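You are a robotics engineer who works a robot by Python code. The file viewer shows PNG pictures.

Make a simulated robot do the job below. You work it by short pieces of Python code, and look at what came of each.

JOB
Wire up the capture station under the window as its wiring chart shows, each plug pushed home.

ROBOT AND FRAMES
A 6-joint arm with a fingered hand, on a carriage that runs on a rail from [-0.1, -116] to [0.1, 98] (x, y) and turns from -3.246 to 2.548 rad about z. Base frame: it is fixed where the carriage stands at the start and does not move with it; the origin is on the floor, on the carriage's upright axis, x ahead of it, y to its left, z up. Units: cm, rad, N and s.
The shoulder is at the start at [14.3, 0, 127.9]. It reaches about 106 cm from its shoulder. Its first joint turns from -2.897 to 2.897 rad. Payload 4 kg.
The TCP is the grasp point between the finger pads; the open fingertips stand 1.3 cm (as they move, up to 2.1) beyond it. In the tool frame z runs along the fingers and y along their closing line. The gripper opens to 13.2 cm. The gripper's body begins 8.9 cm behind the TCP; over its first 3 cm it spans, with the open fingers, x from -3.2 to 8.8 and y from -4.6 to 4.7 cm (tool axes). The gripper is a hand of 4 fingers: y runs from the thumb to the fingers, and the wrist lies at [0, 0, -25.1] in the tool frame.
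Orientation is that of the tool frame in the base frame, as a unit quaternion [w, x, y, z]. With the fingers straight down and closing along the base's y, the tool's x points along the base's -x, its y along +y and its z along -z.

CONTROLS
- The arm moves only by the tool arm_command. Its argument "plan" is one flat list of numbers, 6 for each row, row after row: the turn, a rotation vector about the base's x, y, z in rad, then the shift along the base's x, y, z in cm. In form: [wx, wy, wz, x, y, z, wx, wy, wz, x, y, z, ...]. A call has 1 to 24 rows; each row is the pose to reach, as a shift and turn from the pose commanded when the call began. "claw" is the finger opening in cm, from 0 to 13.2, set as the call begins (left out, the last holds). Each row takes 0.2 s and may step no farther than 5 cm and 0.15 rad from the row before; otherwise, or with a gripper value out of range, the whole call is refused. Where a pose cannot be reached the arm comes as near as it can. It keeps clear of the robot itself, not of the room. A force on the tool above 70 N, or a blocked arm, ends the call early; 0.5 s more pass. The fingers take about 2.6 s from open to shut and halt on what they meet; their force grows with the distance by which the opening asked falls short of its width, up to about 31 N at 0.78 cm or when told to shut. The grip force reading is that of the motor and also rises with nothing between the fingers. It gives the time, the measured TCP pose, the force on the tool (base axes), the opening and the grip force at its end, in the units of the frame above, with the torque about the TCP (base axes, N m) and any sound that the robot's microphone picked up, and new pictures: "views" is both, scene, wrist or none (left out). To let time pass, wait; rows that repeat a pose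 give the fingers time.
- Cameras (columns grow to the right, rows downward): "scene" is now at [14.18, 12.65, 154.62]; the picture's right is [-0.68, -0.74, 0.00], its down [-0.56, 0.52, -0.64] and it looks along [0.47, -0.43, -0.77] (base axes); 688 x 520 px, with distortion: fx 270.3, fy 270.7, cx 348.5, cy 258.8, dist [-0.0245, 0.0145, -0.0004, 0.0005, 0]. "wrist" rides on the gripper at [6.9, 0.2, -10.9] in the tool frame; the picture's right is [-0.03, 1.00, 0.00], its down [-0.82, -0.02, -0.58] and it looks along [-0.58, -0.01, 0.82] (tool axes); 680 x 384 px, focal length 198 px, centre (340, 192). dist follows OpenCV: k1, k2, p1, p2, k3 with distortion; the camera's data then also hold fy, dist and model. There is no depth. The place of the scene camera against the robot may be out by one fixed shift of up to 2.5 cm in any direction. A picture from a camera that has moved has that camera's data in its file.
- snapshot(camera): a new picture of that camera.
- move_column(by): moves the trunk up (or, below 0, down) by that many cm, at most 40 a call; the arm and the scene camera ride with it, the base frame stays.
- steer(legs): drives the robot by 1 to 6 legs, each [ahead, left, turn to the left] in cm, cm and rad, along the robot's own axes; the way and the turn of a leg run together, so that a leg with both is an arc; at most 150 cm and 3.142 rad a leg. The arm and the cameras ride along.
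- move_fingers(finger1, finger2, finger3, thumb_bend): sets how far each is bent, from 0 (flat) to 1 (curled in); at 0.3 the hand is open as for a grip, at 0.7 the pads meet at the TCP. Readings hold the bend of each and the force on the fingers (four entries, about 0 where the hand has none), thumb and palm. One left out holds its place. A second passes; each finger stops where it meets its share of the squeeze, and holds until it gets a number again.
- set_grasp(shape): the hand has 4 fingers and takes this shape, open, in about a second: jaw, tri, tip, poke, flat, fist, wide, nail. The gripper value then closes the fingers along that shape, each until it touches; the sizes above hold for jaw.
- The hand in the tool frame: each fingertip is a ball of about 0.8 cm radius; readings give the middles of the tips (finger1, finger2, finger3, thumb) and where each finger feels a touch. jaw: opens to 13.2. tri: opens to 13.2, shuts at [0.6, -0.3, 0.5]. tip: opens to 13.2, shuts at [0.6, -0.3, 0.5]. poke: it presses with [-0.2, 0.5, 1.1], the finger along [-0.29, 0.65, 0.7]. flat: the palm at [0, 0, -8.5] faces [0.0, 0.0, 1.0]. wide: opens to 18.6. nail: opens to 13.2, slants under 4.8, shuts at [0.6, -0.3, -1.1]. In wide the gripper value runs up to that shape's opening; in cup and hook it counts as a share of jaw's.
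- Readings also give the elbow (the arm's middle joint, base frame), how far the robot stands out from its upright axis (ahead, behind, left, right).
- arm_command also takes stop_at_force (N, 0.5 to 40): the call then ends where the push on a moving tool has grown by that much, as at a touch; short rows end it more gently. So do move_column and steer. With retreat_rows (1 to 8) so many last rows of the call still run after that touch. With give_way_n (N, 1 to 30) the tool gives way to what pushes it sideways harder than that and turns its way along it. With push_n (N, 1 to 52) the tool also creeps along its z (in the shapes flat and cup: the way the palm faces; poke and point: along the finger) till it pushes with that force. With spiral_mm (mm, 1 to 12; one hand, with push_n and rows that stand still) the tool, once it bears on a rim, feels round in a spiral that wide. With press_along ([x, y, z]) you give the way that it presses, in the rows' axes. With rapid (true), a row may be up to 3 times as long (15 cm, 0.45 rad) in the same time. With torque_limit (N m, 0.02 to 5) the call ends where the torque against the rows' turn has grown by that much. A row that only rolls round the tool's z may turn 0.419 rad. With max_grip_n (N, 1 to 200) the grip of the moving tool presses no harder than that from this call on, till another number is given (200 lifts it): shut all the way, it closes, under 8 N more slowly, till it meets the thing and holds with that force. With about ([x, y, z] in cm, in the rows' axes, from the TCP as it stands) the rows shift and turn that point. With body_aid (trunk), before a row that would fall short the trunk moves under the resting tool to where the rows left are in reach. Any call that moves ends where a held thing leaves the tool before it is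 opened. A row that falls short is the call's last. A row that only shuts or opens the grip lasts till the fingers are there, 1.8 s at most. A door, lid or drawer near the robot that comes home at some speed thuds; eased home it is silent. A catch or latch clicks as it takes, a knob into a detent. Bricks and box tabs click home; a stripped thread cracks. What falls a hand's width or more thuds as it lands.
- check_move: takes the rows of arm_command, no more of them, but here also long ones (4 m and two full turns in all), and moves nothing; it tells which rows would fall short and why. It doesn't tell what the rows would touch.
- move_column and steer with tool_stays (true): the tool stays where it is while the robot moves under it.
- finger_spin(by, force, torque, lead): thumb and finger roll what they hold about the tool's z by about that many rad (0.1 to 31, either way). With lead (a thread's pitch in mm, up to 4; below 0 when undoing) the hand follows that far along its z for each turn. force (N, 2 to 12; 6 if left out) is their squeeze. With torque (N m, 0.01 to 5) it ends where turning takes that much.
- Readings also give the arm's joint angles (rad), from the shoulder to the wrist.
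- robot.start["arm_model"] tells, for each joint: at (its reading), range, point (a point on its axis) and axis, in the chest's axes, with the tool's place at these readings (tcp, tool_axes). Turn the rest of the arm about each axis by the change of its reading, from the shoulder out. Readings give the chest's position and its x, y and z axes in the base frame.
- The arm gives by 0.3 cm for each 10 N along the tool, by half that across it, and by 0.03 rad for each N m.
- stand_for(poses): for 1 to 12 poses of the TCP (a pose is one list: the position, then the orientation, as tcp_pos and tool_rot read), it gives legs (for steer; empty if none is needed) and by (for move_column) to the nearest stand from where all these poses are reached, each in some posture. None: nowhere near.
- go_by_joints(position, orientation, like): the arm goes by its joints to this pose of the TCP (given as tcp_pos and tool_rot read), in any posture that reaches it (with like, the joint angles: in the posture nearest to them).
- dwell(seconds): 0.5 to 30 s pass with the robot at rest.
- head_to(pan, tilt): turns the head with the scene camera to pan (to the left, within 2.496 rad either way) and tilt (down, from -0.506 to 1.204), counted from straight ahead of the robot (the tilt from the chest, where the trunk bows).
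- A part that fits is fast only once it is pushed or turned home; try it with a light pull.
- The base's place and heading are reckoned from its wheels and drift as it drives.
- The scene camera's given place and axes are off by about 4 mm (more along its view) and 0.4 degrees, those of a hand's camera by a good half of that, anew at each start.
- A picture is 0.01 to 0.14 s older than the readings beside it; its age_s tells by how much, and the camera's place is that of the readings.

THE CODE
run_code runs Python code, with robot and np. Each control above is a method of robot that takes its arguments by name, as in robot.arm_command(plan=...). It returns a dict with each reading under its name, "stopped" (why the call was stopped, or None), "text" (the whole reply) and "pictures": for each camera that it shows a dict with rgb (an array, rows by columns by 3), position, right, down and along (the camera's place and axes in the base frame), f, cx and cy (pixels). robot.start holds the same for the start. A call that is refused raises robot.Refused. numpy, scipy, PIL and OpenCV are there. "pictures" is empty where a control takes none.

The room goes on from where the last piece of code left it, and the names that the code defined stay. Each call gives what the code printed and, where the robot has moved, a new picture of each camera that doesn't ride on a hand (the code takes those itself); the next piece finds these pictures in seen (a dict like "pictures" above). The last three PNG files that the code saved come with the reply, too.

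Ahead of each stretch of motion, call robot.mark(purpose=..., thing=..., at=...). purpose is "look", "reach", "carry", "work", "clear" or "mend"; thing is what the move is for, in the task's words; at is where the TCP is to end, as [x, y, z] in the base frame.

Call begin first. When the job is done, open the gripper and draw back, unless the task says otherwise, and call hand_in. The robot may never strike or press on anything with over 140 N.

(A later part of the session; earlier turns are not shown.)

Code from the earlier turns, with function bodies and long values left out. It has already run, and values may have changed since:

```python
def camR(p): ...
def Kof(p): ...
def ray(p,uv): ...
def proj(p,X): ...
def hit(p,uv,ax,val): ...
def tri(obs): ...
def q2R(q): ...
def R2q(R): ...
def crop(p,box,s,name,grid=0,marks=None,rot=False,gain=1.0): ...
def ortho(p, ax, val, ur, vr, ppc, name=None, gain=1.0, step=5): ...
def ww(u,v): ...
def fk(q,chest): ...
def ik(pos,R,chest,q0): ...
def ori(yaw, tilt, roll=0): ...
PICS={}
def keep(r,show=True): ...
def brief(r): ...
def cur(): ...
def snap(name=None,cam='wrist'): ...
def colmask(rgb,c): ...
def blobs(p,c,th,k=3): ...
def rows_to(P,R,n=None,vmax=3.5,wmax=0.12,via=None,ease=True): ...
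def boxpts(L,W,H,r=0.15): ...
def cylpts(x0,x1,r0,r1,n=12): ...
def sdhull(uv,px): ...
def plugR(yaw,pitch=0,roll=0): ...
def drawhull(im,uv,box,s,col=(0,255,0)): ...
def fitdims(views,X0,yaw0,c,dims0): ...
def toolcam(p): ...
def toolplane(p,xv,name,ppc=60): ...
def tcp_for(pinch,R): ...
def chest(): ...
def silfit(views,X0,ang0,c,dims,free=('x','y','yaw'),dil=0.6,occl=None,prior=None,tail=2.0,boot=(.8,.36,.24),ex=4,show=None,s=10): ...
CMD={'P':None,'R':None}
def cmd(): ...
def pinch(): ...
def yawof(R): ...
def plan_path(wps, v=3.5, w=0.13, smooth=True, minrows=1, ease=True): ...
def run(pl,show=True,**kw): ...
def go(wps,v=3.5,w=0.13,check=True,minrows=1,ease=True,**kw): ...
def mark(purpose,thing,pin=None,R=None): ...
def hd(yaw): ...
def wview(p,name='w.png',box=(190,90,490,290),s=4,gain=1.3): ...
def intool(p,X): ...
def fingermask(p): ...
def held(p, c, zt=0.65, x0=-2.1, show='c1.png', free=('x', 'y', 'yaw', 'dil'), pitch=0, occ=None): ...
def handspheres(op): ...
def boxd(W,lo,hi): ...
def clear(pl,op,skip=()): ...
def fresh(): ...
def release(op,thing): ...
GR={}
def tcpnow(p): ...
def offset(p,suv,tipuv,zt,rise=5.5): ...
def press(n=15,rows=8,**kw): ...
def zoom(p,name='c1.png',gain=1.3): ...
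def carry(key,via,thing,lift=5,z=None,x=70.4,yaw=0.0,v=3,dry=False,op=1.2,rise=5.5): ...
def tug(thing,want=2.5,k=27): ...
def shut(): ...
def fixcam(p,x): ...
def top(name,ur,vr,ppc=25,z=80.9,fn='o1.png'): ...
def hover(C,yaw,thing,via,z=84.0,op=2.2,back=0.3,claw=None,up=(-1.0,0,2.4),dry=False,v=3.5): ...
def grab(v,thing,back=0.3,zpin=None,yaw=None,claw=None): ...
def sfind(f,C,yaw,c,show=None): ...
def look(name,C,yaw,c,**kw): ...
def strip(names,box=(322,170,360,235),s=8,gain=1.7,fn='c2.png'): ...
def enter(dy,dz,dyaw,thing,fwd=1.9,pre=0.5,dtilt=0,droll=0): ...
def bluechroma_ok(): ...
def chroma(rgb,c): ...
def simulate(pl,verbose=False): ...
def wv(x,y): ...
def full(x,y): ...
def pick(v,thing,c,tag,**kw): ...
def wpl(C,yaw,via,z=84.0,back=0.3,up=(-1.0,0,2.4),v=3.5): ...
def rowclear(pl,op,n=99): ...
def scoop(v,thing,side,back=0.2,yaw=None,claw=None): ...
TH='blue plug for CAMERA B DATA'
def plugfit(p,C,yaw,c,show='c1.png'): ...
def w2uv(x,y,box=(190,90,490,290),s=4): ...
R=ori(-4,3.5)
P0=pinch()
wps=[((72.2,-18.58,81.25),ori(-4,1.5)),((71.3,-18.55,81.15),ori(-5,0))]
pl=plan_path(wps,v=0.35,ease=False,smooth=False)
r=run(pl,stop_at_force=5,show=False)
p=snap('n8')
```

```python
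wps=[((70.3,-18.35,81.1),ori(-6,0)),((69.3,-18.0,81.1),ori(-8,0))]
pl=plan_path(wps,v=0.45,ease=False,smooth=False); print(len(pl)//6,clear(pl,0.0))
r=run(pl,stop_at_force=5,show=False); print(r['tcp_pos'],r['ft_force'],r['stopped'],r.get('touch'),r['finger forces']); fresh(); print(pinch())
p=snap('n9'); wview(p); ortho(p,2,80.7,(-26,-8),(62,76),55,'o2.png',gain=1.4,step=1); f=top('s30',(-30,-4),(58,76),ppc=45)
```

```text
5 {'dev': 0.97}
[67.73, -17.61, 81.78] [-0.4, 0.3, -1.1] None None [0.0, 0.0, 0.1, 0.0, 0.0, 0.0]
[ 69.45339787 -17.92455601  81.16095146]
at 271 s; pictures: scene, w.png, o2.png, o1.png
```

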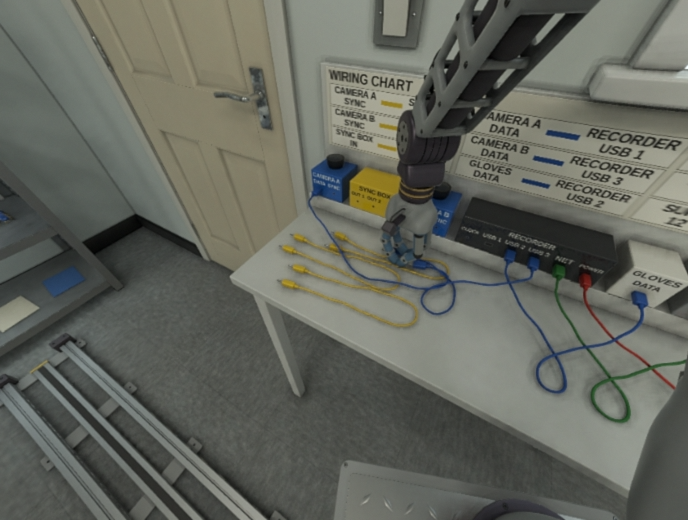

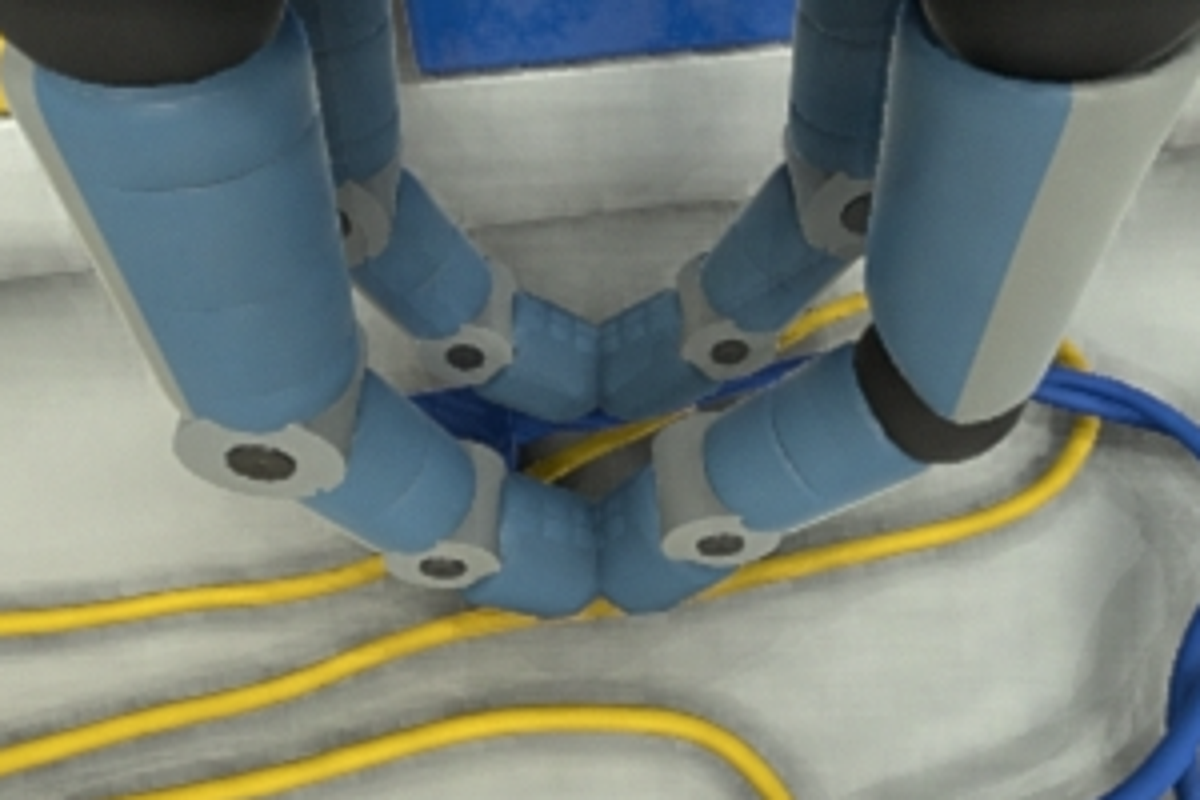

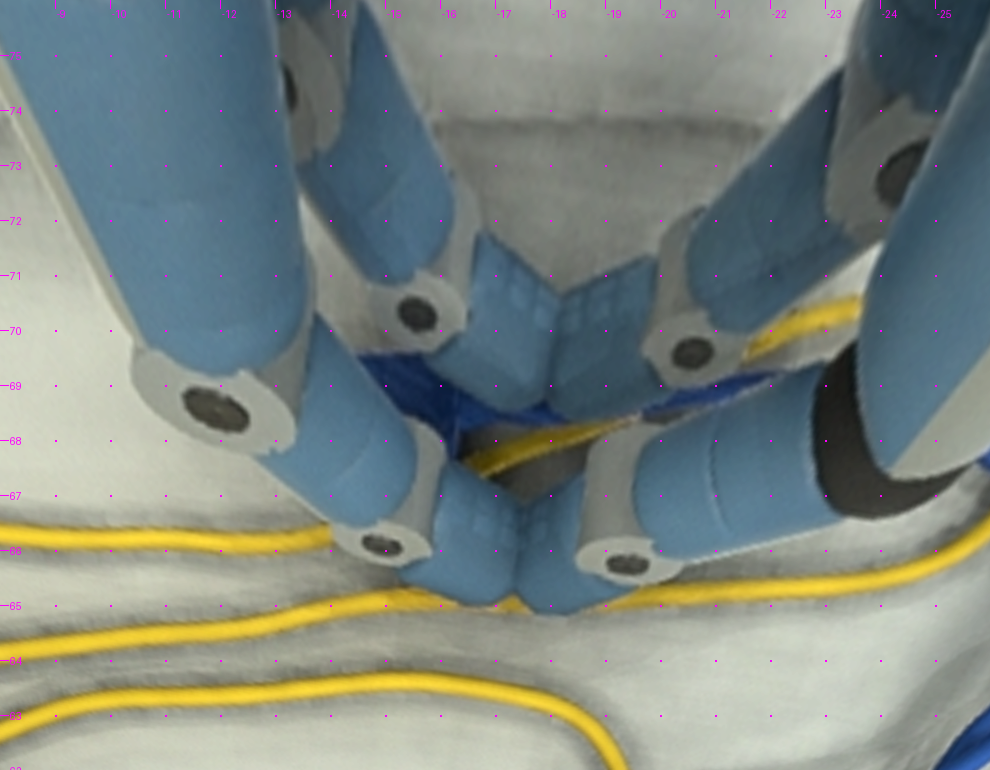

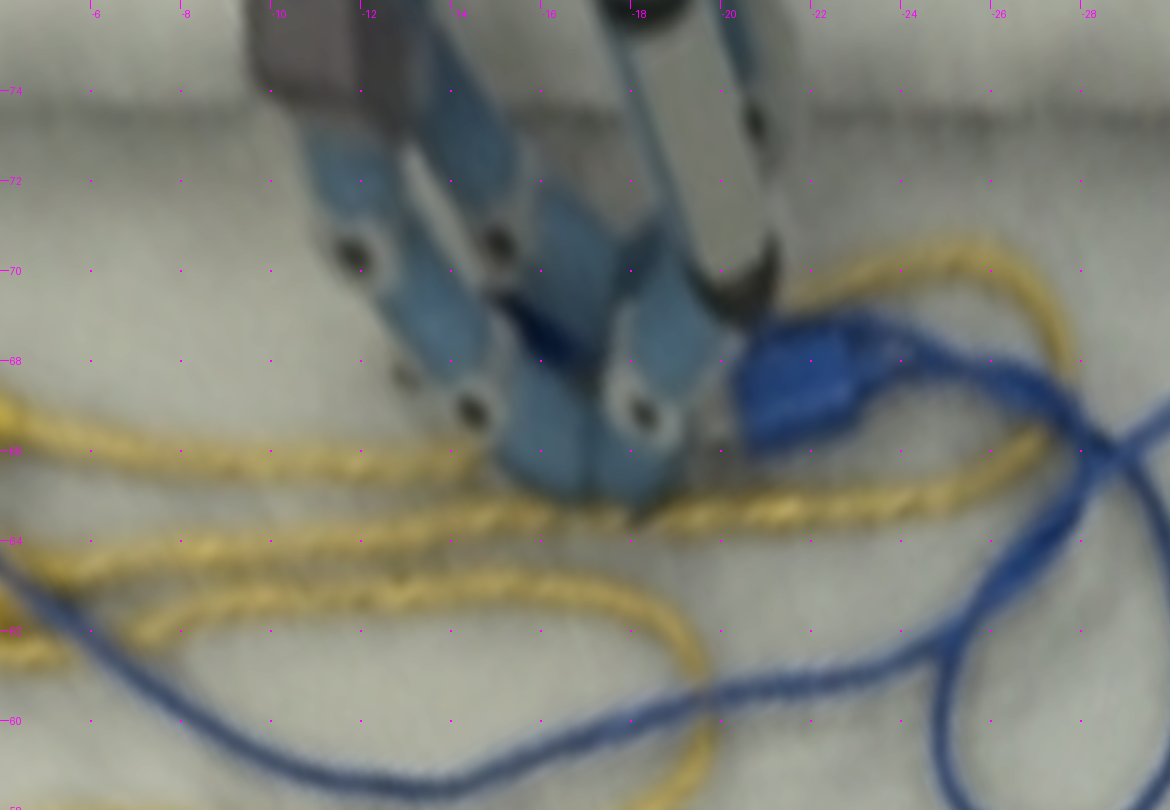

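```python
P0=pinch()
wps=[(P0+[0.25,0,1.0],ori(-8,0)),((69.2,-17.2,83.8),ori(5,0))]
wps+= [((68.3,-15.6,84.0),ori(55,0)),((68.2,-15.4,83.8),ori(86,0))]
pl=plan_path(wps,v=2.0); print(len(pl)//6,clear(pl,2.2),simulate(pl))
mark('reach',TH,(68.3,-15.2,81.0),ori(86,0))
r=go(wps,v=2.0,claw=2.2)
v=look('n10',(68.4,-15),88,'b'); ortho(PICS['n10'],2,80.7,(-28,-8),(61,76),55,'o2.png',gain=1.4,step=1)
```

```text
14 {'dev': 0.47} step 0.13 margin 0.58 minj6 0.71 q [-0.31  0.43  0.    1.96 -0.    0.76 -2.4 ]
t 274.2 stop None tcp [68.04, -17.29, 84.37] F [0.2, 0.7, -0.3] T [0.01, -0.04, 0.02] w 2.13 gf 0.1 q [-0.307, 0.426, 0.0, 1.962, 0.003, 0.761, -2.403]
    {"joints allow a turn about the tool's z of": [5.411, -0.524]}
plug [ 68.79 -15.14  80.75  93.46   0.     0.     2.4    1.55   1.1    0.54] 2.7
at 274 s; pictures: scene, w.png, c1.png, o2.png
```

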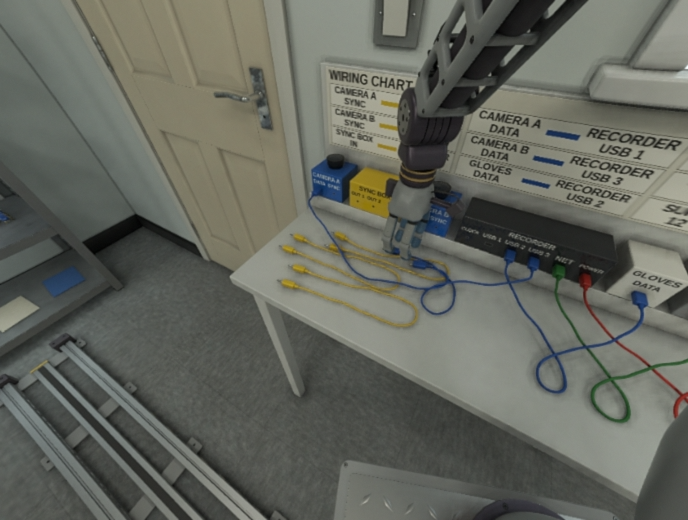

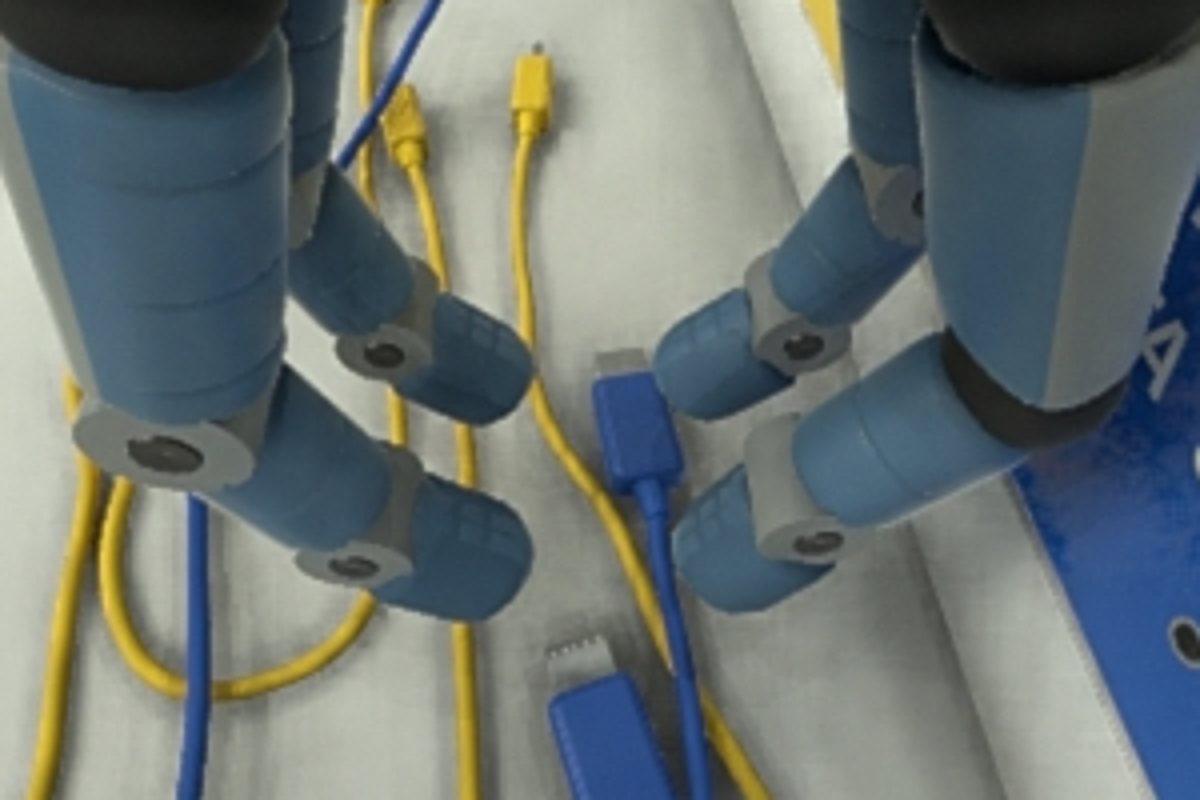

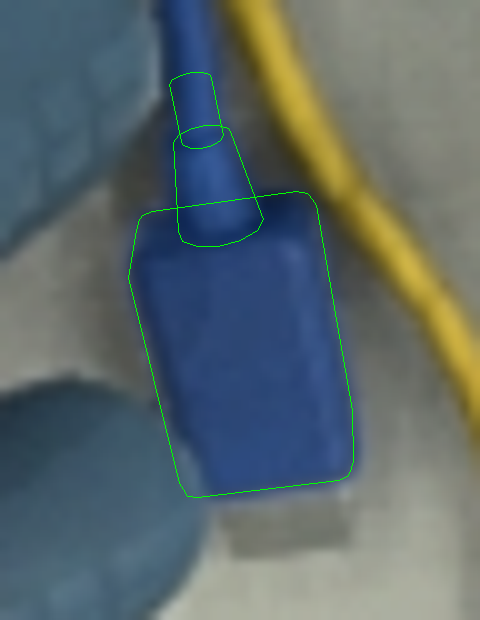

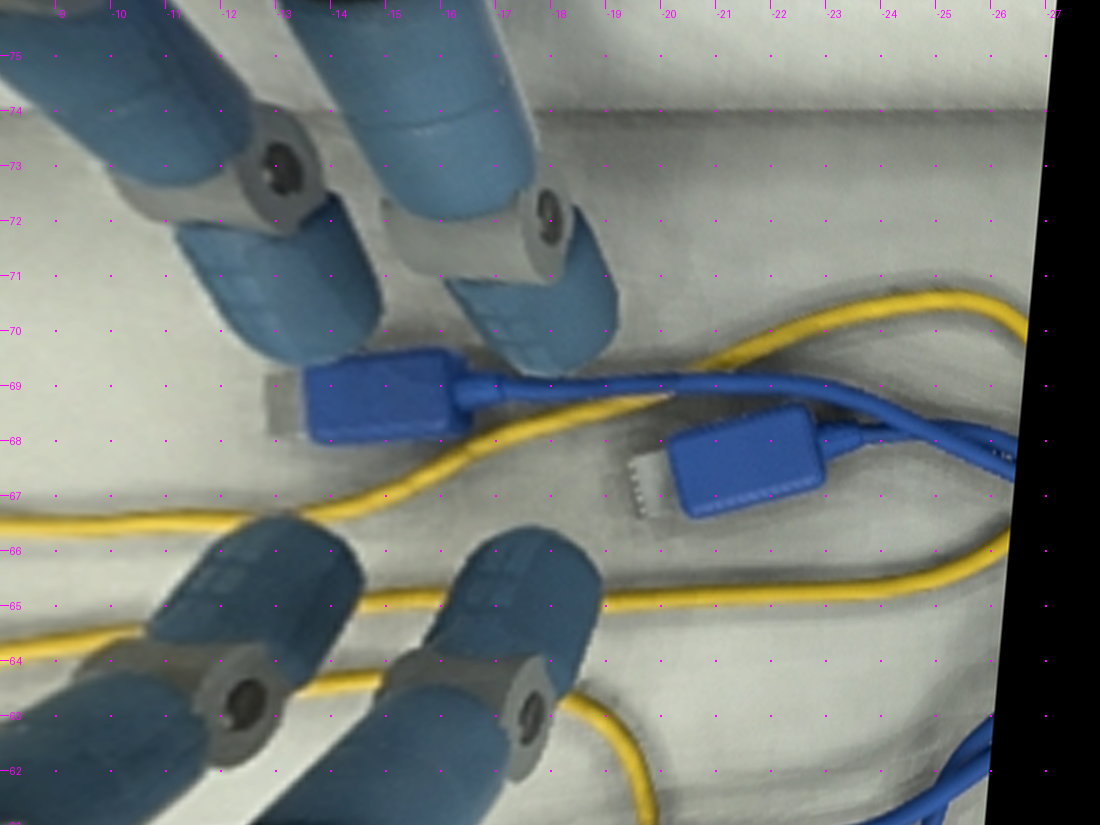

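```python
R=ori(85,0)
pl=plan_path([((68.95,-13.5,82.7),R),((69.0,-13.45,82.0),R),((69.0,-13.45,80.6),R)],v=0.5,ease=False,smooth=False); print(len(pl)//6,clear(pl,1.7))
r=run(pl,stop_at_force=3,claw=1.7,show=False); print(r['tcp_pos'],r['ft_force'],bool(r['stopped']),r.get('touch'),r['gripper_width']); fresh(); print(pinch())
p=snap('n11'); wview(p)
```

```text
9 {'dev': -0.19}
[68.86, -15.33, 81.53] [0.3, 0.3, 2.1] True None 1.62
[ 68.98919215 -13.58836196  80.85796237]
at 277 s; pictures: scene, w.png
```

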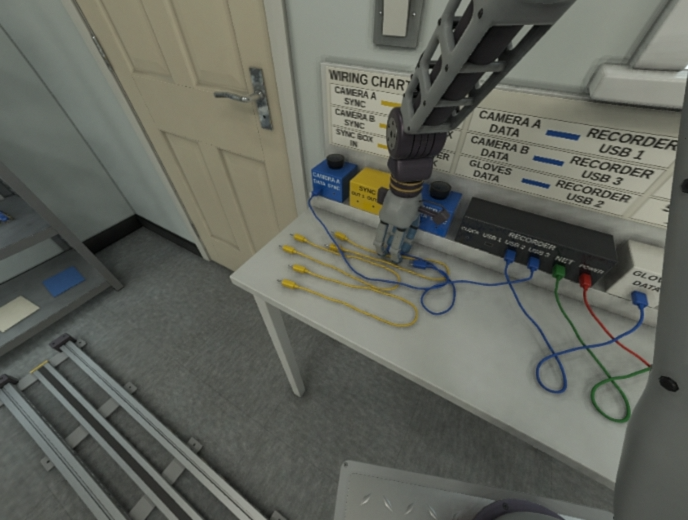

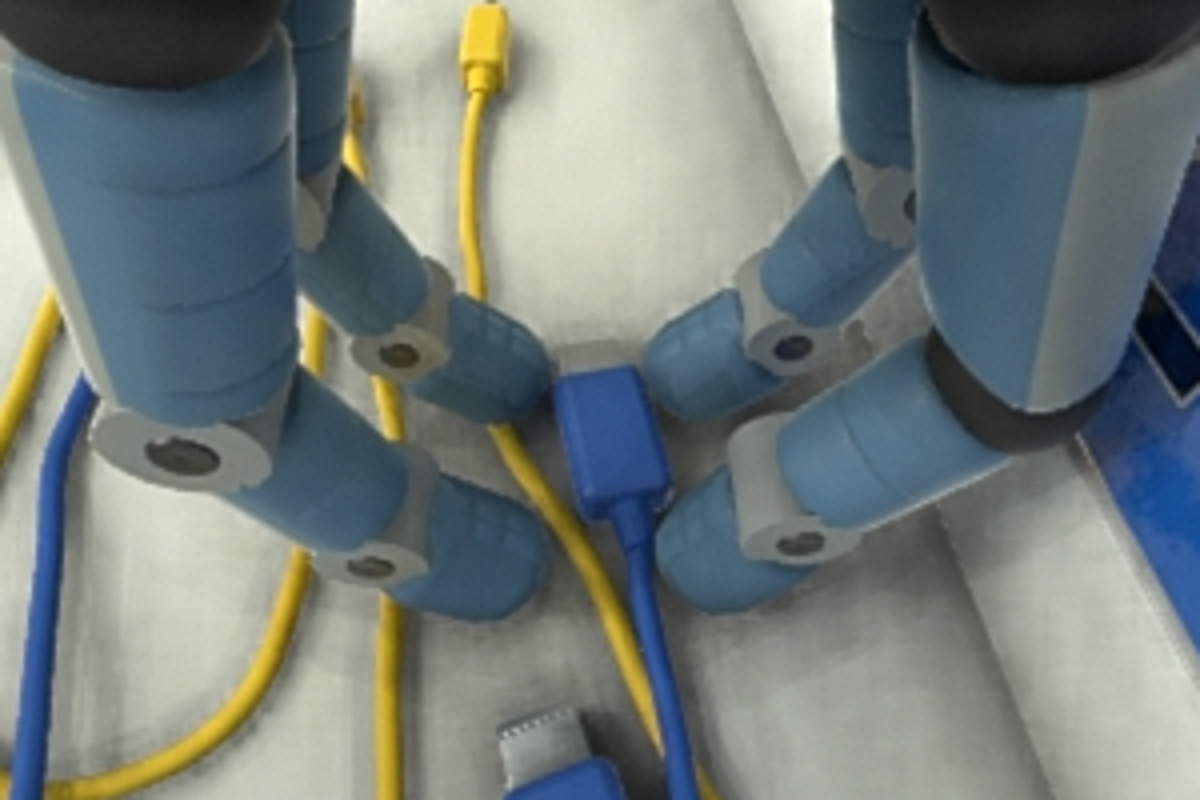

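```python
v=plugfit(p,(68.8,-15.1),93,'b'); P0=pinch(); G=v[:2]-0.15*hd(v[3])[:2]; z=P0[2]+0.07; R=ori(90,0)
pl=plan_path([((G[0]+0.02,P0[1]-0.1,z),ori(87,0)),((G[0],G[1],z),R)],v=0.35,ease=False,smooth=False); pl=list(pl[:6])+list(pl); print(len(pl)//6,clear(pl,2.2))
r=run(pl,stop_at_force=5,claw=2.2,show=False); print(r['tcp_pos'],r['ft_force'],bool(r['stopped']),r.get('touch'),r['gripper_width']); fresh(); print(pinch())
p=snap('n12'); wview(p); vv,cost=held(p,'b',zt=cmd()[0][2]-80.87); print(vv.round(2),intool(p,vv[:3]).round(2),cost)
```

```text
plug [ 68.97 -15.36  80.75  94.6 ] 2.1
7 {'dev': -0.34}
[68.96, -17.2, 81.61] [-3.3, -0.2, 0.0] False [None, None, None, [1.85, -5.64, -4.32]] 2.23
[ 69.0043261  -15.33716305  80.98572251]
[ 69.19 -15.49  80.85  93.76   0.     0.     2.4    1.55   1.1    0.32] [-1.64 -0.15  0.72] 4.654550838972397
at 279 s; pictures: scene, w.png, c1.png
```

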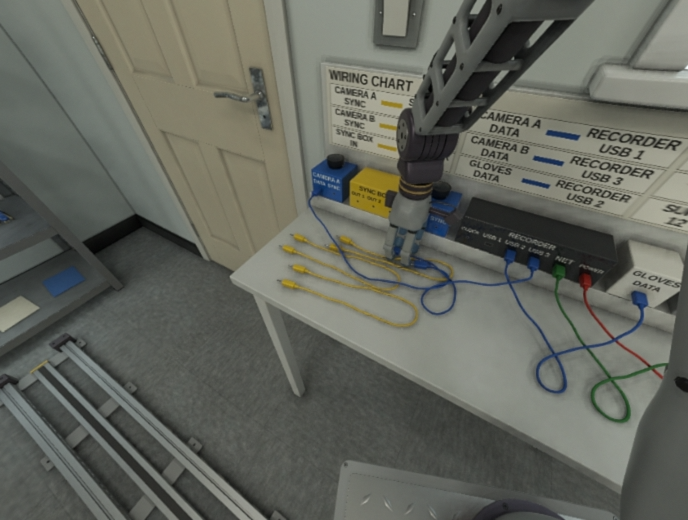

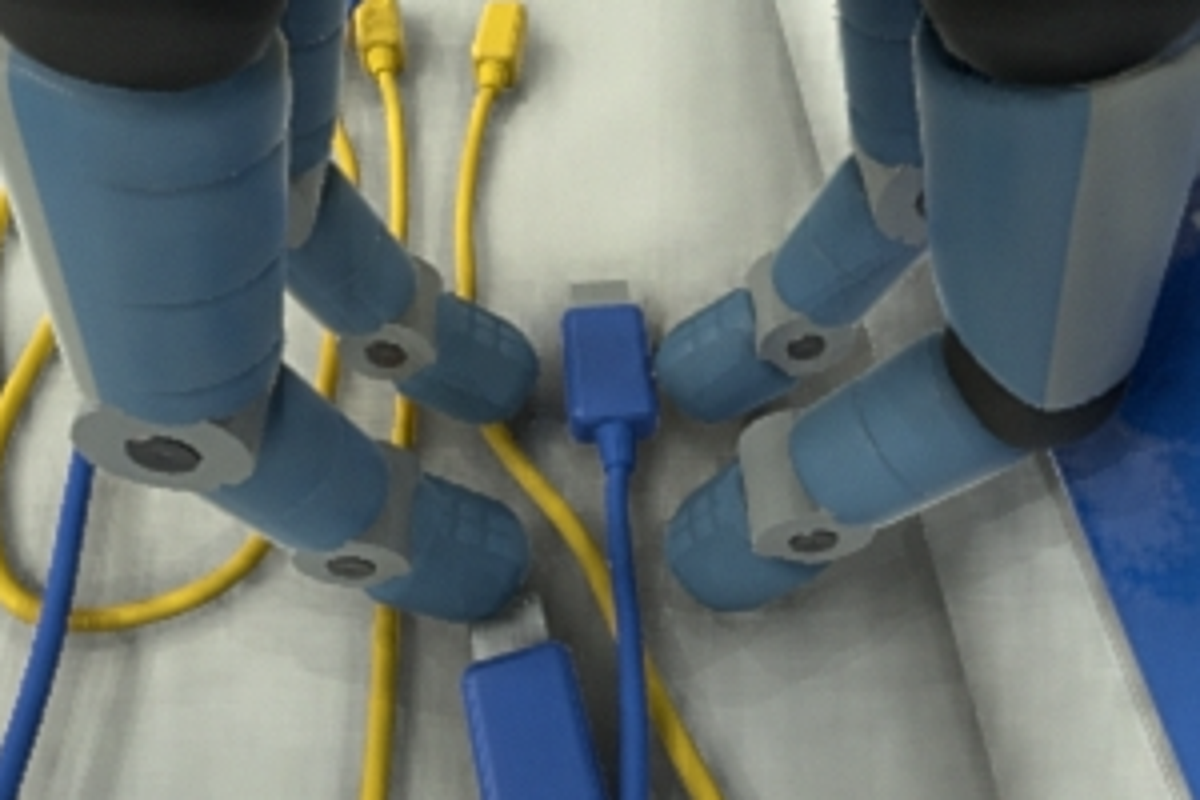

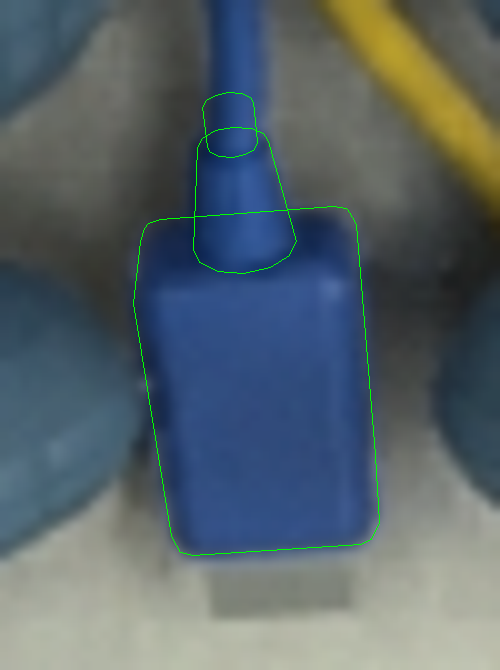

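```python
P0=pinch(); R=ori(90,0)
pl=plan_path([(P0+[-0.17,-0.1,0],R),(P0+[-0.2,-0.42,-0.07],R)],v=0.25,ease=False,smooth=False)
r=run(pl,stop_at_force=6,show=False); print(r['tcp_pos'],r['ft_force'],bool(r['stopped']),r.get('touch')); fresh(); print(pinch())
p=snap('n13'); vv,cost=held(p,'b',zt=cmd()[0][2]-80.87); xt=intool(p,vv[:3]); print(vv.round(2),xt.round(2),cost)
if -2.35<xt[0]<-1.85:
    r=shut(); p=snap('n14'); vv,cost=held(p,'b',zt=GR['z']-80.87); print('held',vv.round(2),intool(p,vv[:3]).round(2),'rel yaw',round(vv[3]-yawof(p['R']),1),cost); zoom(p,'c2.png')
wview(p)
```

```text
[68.92, -17.54, 81.59] [0.7, 1.8, 1.6] False None
[ 68.835      -15.68079922  81.03502603]
[ 68.94 -15.78  80.92  95.12   0.     0.     2.4    1.55   1.1    0.28] [-1.71 -0.19  0.75] 5.18646301725603
at 280 s; pictures: scene, c1.png, w.png
```

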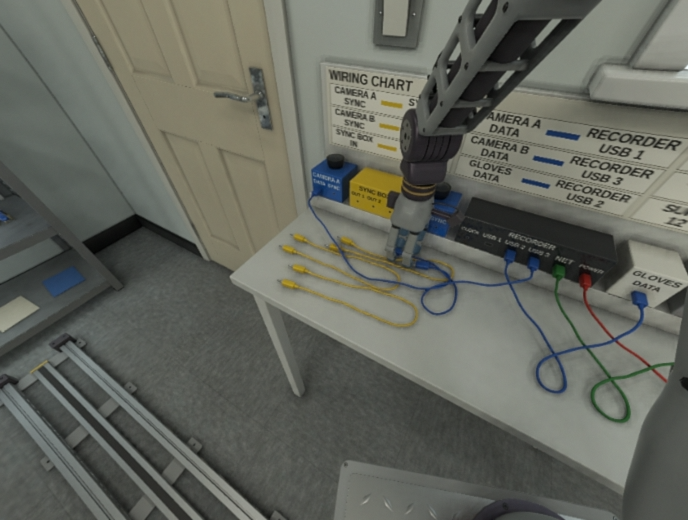

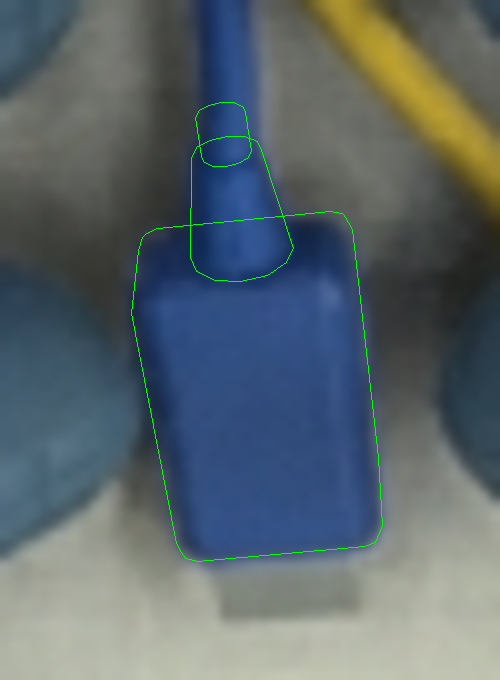

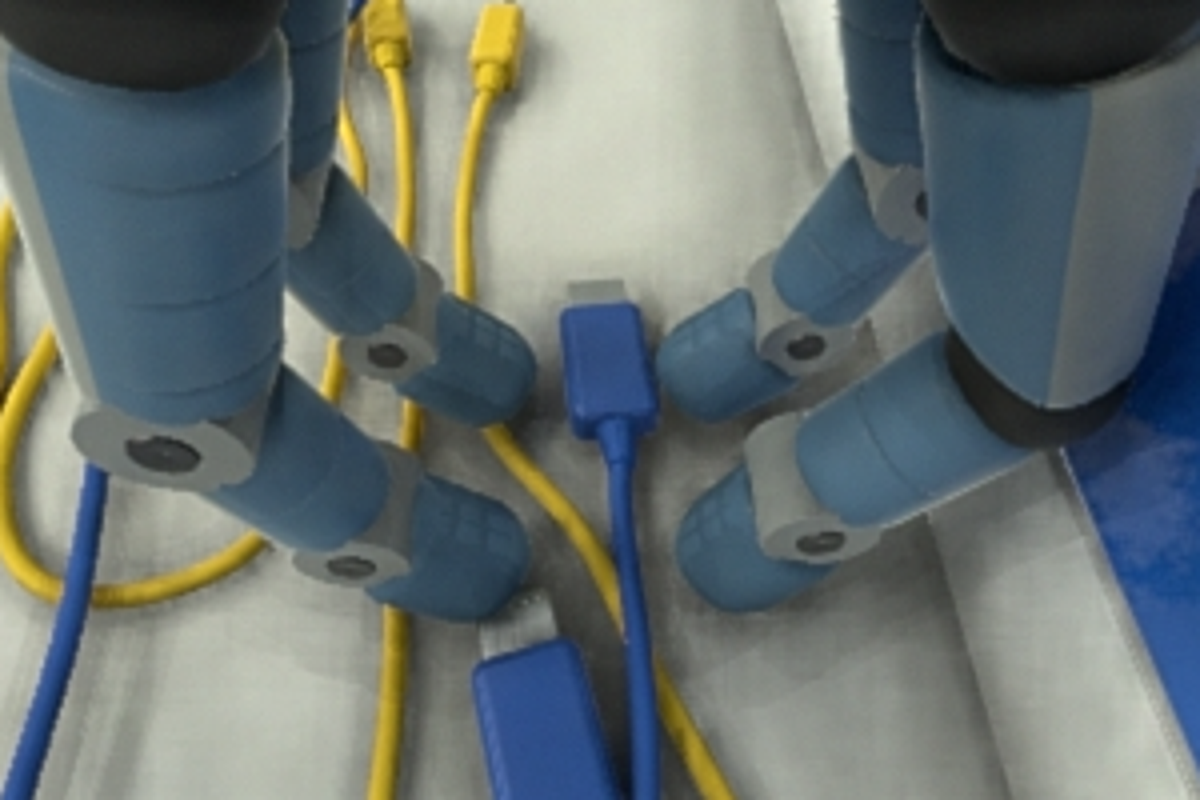

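```python
P0=pinch(); R=ori(91,0)
pl=plan_path([(P0+[-0.5,0.0,-0.02],R),(P0+[-0.5,0.0,-0.02],R),(P0+[-0.2,0.0,-0.05],R),(P0+[-0.2,-0.4,-0.08],R)],v=0.25,ease=False,smooth=False); print(len(pl)//6)
r=run(pl,stop_at_force=6,show=False); print(r['tcp_pos'],r['ft_force'],bool(r['stopped']),r.get('touch')); fresh(); print(pinch())
p=snap('n13'); vv,cost=held(p,'b',zt=cmd()[0][2]-80.87); xt=intool(p,vv[:3]); print(vv.round(2),xt.round(2),cost)
if -2.35<xt[0]<-1.85:
    r=shut(); p=snap('n14'); vv,cost=held(p,'b',zt=GR['z']-80.87); print('held',vv.round(2),intool(p,vv[:3]).round(2),'rel yaw',round(vv[3]-yawof(p['R']),1),cost); zoom(p,'c2.png')
wview(p)
```

```text
5
[68.58, -17.97, 81.44] [-0.7, 1.7, 5.6] False None
[ 68.53012335 -16.12019164  80.85240986]
[ 68.67 -16.28  80.88  98.66   0.     0.     2.4    1.55   1.1    0.14] [-1.65 -0.15  0.59] 4.963288891156418
at 281 s; pictures: scene, c1.png, w.png
```

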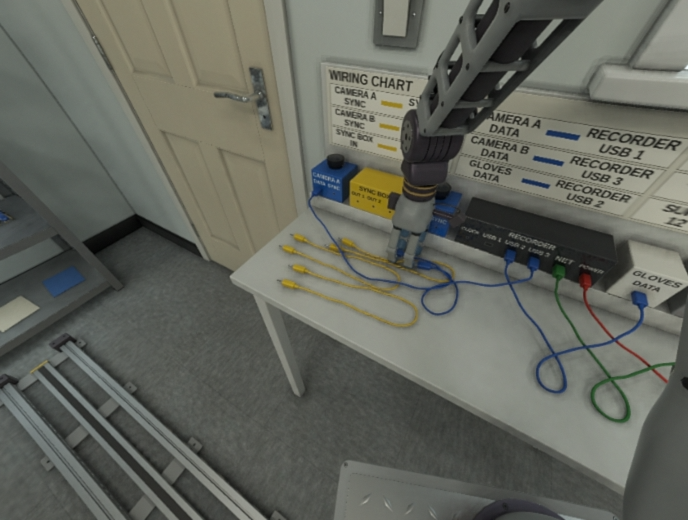

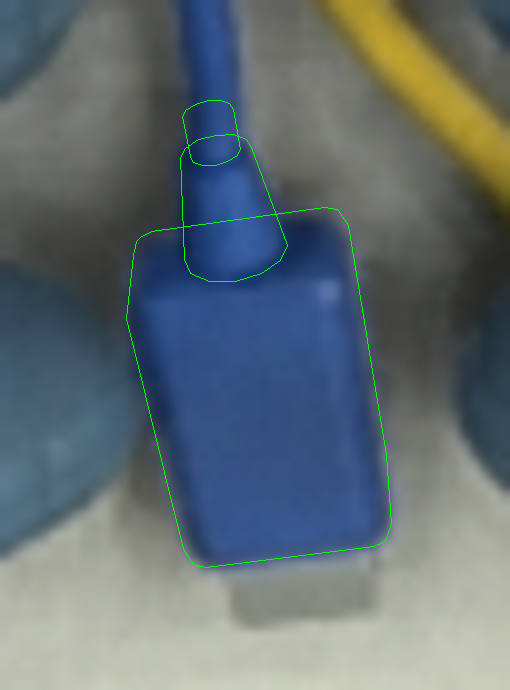

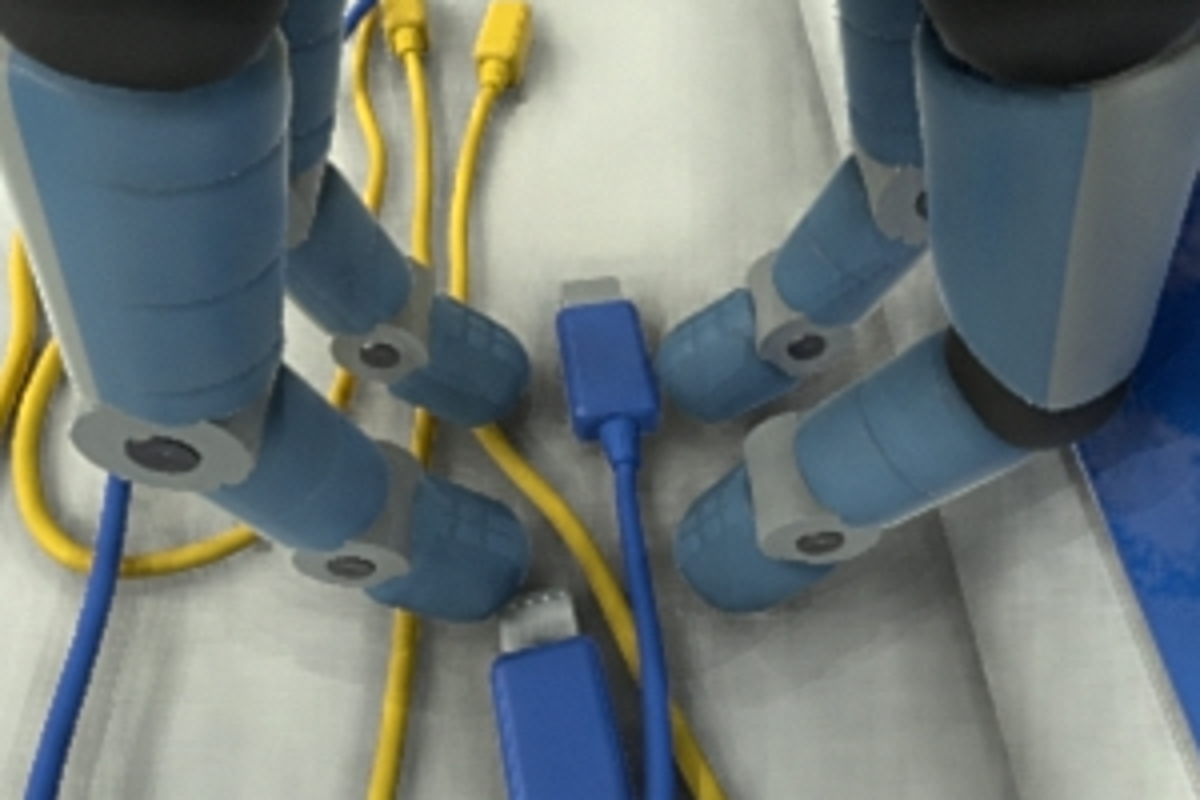

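```python
P0=pinch(); R=ori(91,0)
mark('mend',TH+', move it clear of the other plug',P0+[0,2.0,0.1],R)
r=run([0,0,0,0,0,0.1]*3,claw=1.3,show=False); print(r['finger forces'],r['gripper_width'])
pl=plan_path([(P0+[-0.05,1.0,0.2],R),(P0+[-0.05,2.2,0.08],ori(90,0))],v=0.6,smooth=False)
r=run(pl,show=False); print(r['tcp_pos'],r['ft_force'],r['finger forces'])
P1_=pinch(); pl=[0,0,0,0,0,0]*2+list(plan_path([(P1_+[0,-0.5,-0.03],ori(90,0))],v=0.25,ease=False,smooth=False))
r=run(pl,claw=2.1,show=False); print(r['tcp_pos'],r['ft_force'],r.get('touch')); fresh(); print(pinch())
p=snap('n13'); vv,cost=held(p,'b',zt=cmd()[0][2]-80.87); xt=intool(p,vv[:3]); print(vv.round(2),xt.round(2),cost); wview(p)
```

```text
[0.0, 9.2, 8.7, 0.0, 0.0, 0.1] 1.17
[68.6, -17.9, 81.53] [-0.4, 0.7, 0.5] [0.3, 0.7, 0.8, 0.0, 0.0, 0.0]
[68.65, -18.24, 81.55] [0.6, 1.0, 0.9] [[2.53, 1.74, 0.99], None, None, None]
[ 68.64573015 -16.3919514   80.97463294]
[ 68.74 -16.49  80.89  95.02   0.     0.     2.4    1.55   1.1    0.25] [-1.72 -0.09  0.71] 5.137457840910874
at 285 s; pictures: scene, c1.png, w.png
```

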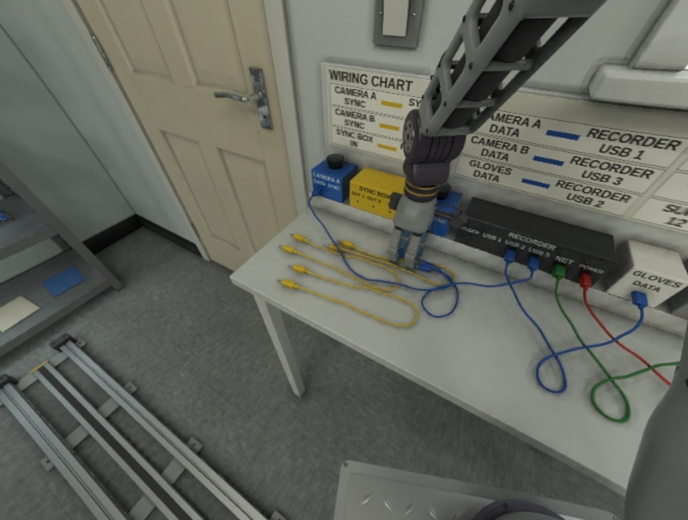

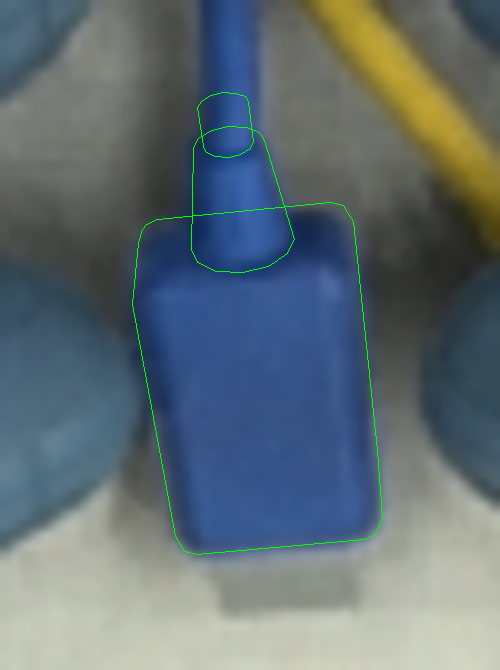

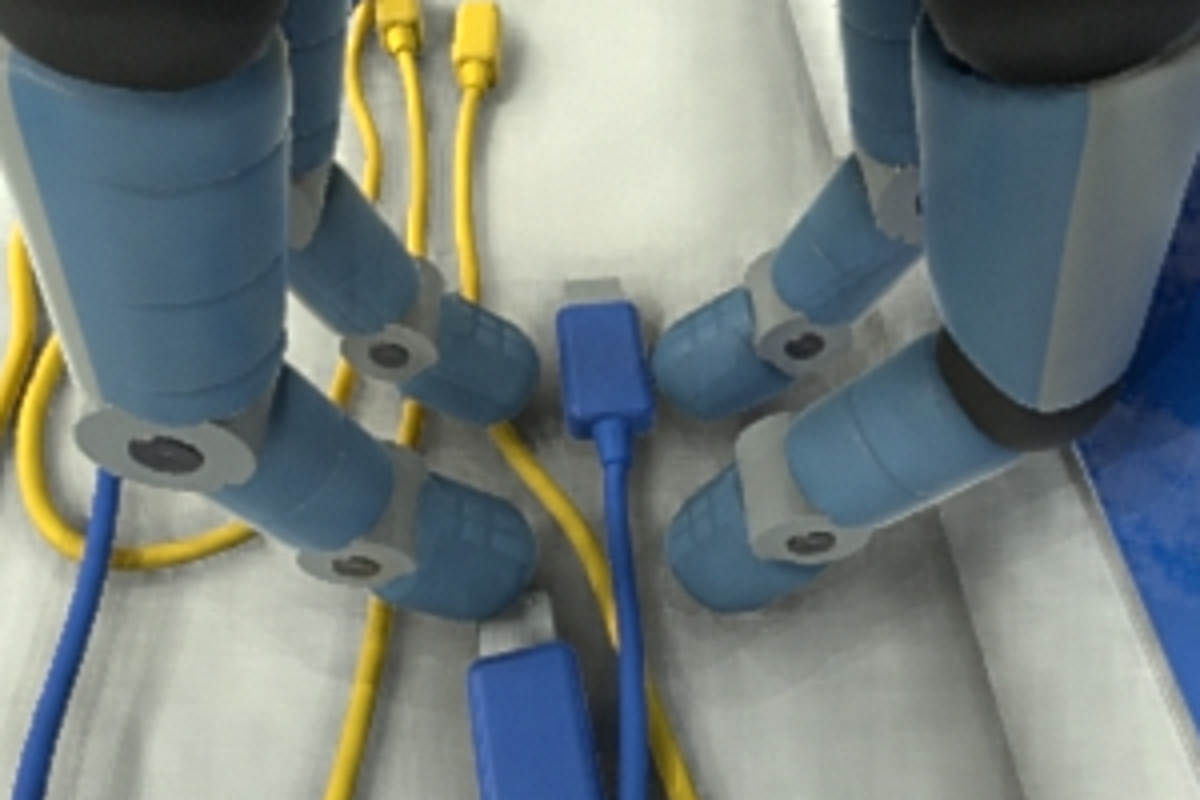

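```python
P0=pinch(); R=ori(90,0)
r=run([0,0,0,0,0.0,0.03]*3,claw=0.8,show=False); print(r['finger forces'],r['gripper_width'],r['stopped'])
pl=plan_path([(P0+[-0.05,1.2,0.2],R),(P0+[-0.1,2.7,0.02],R)],v=0.7,smooth=False)
r=run(pl,show=False); print(r['tcp_pos'],r['ft_force'],r['finger forces'],r['stopped']); fresh(); print(pinch())
p=snap('n13'); vv,cost=held(p,'b',zt=cmd()[0][2]-80.87); xt=intool(p,vv[:3]); print(vv.round(2),xt.round(2),cost); wview(p)
```

```text
[0.2, 3.4, 3.1, 0.1, 0.0, 0.1] 0.84 None
[68.41, -15.8, 81.71] [-0.3, -1.7, 1.8] [0.1, 6.9, 6.9, 0.0, 0.0, 0.0] None
[ 68.38141011 -13.92172572  81.0773422 ]
[ 68.29 -14.07  80.84  93.76   0.     0.     2.4    1.55   1.1    0.32] [-1.63  0.05  0.8 ] 4.017873129549342
at 289 s; pictures: scene, c1.png, w.png
```

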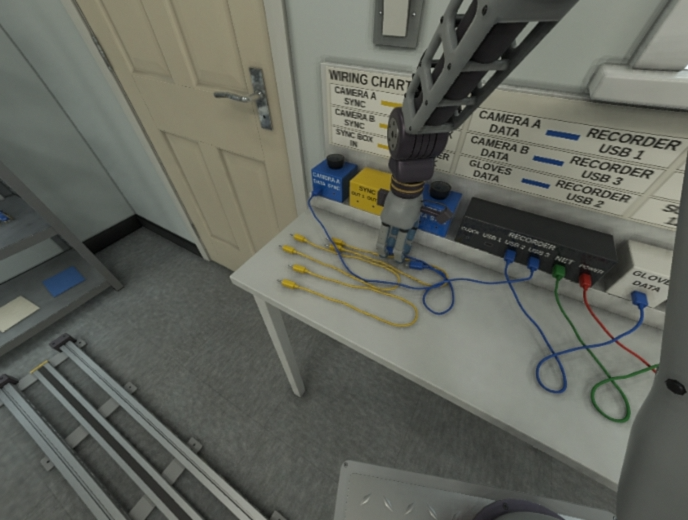

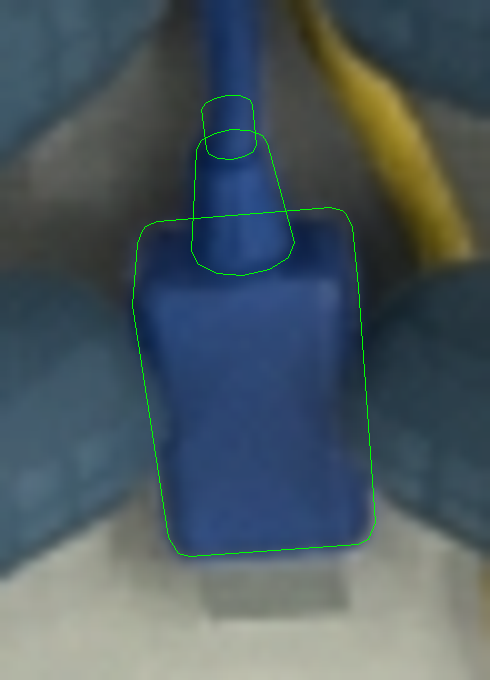

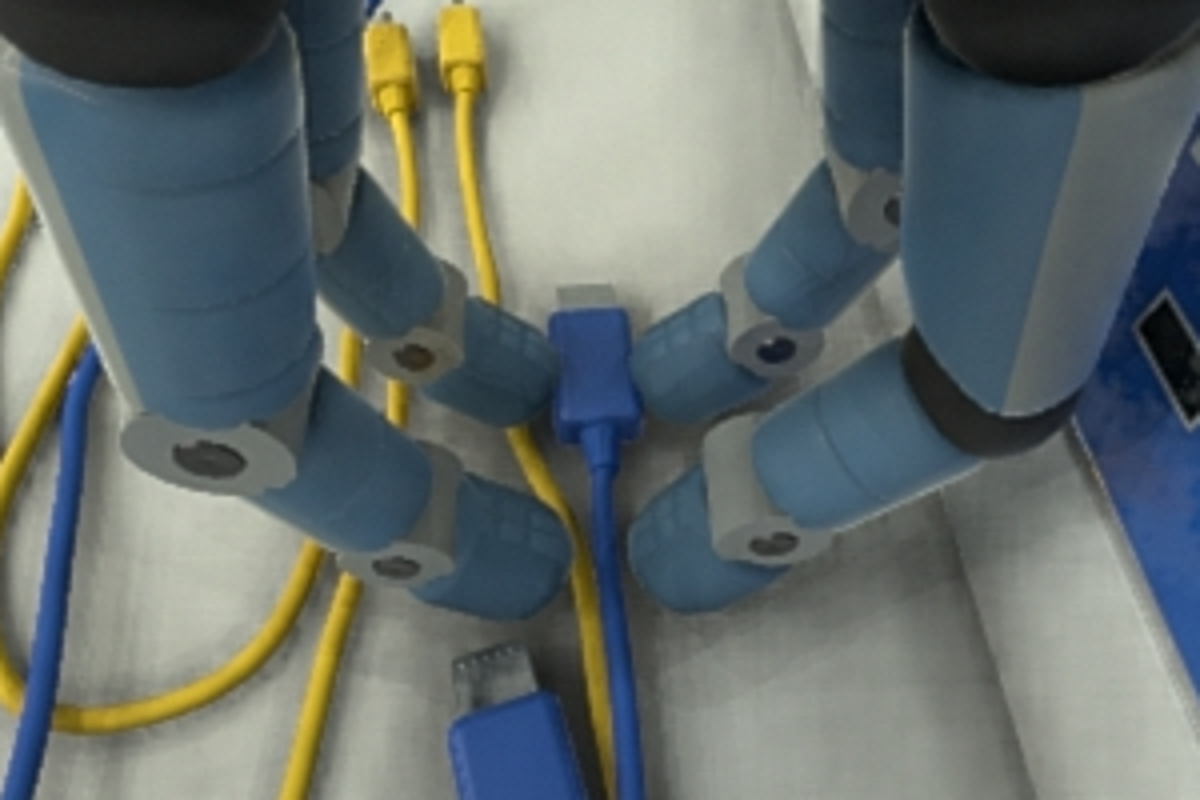

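```python
P0=pinch()
wps=[(P0+[0,0.1,1.2],ori(89,0)),((68.7,-13.5,83.0),ori(55,0)),((70.0,-13.2,83.0),ori(20,0)),((71.5,-13.2,82.2),ori(2,0))]
pl=plan_path(wps,v=2); print(len(pl)//6,clear(pl,1.0),simulate(pl))
mark('mend',TH+', take a proper grip',(71.5,-13.2,80.9),ori(2,0))
r=go(wps,v=2); print(r['finger forces']); fresh()
p=snap('n15'); wview(p); ortho(p,2,80.4,(-26,-2),(61,76),45,'o2.png',gain=1.4,step=1); f=top('s31',(-34,8),(52,76),ppc=30)
```

```text
14 {'dev': 0.58} step 0.12 margin 0.59 minj6 0.73 q [-0.35  0.52  0.    1.85  0.    0.78 -0.89]
t 291.9 stop None tcp [70.0, -13.23, 82.75] F [-0.5, 0.1, -0.2] T [0.0, -0.03, -0.01] w 0.9 gf 0.1 q [-0.347, 0.524, 0.0, 1.847, -0.009, 0.775, -0.887]
    {'touch': [None, [-1.93, 0.93, 0.65], [-1.86, -0.83, 0.58], None], "joints allow a turn about the tool's z of": [3.84, -2.094]}
[0.1, 11.7, 11.8, 0.0, 0.1, 0.0]
at 293 s; pictures: scene, w.png, o2.png, o1.png
```

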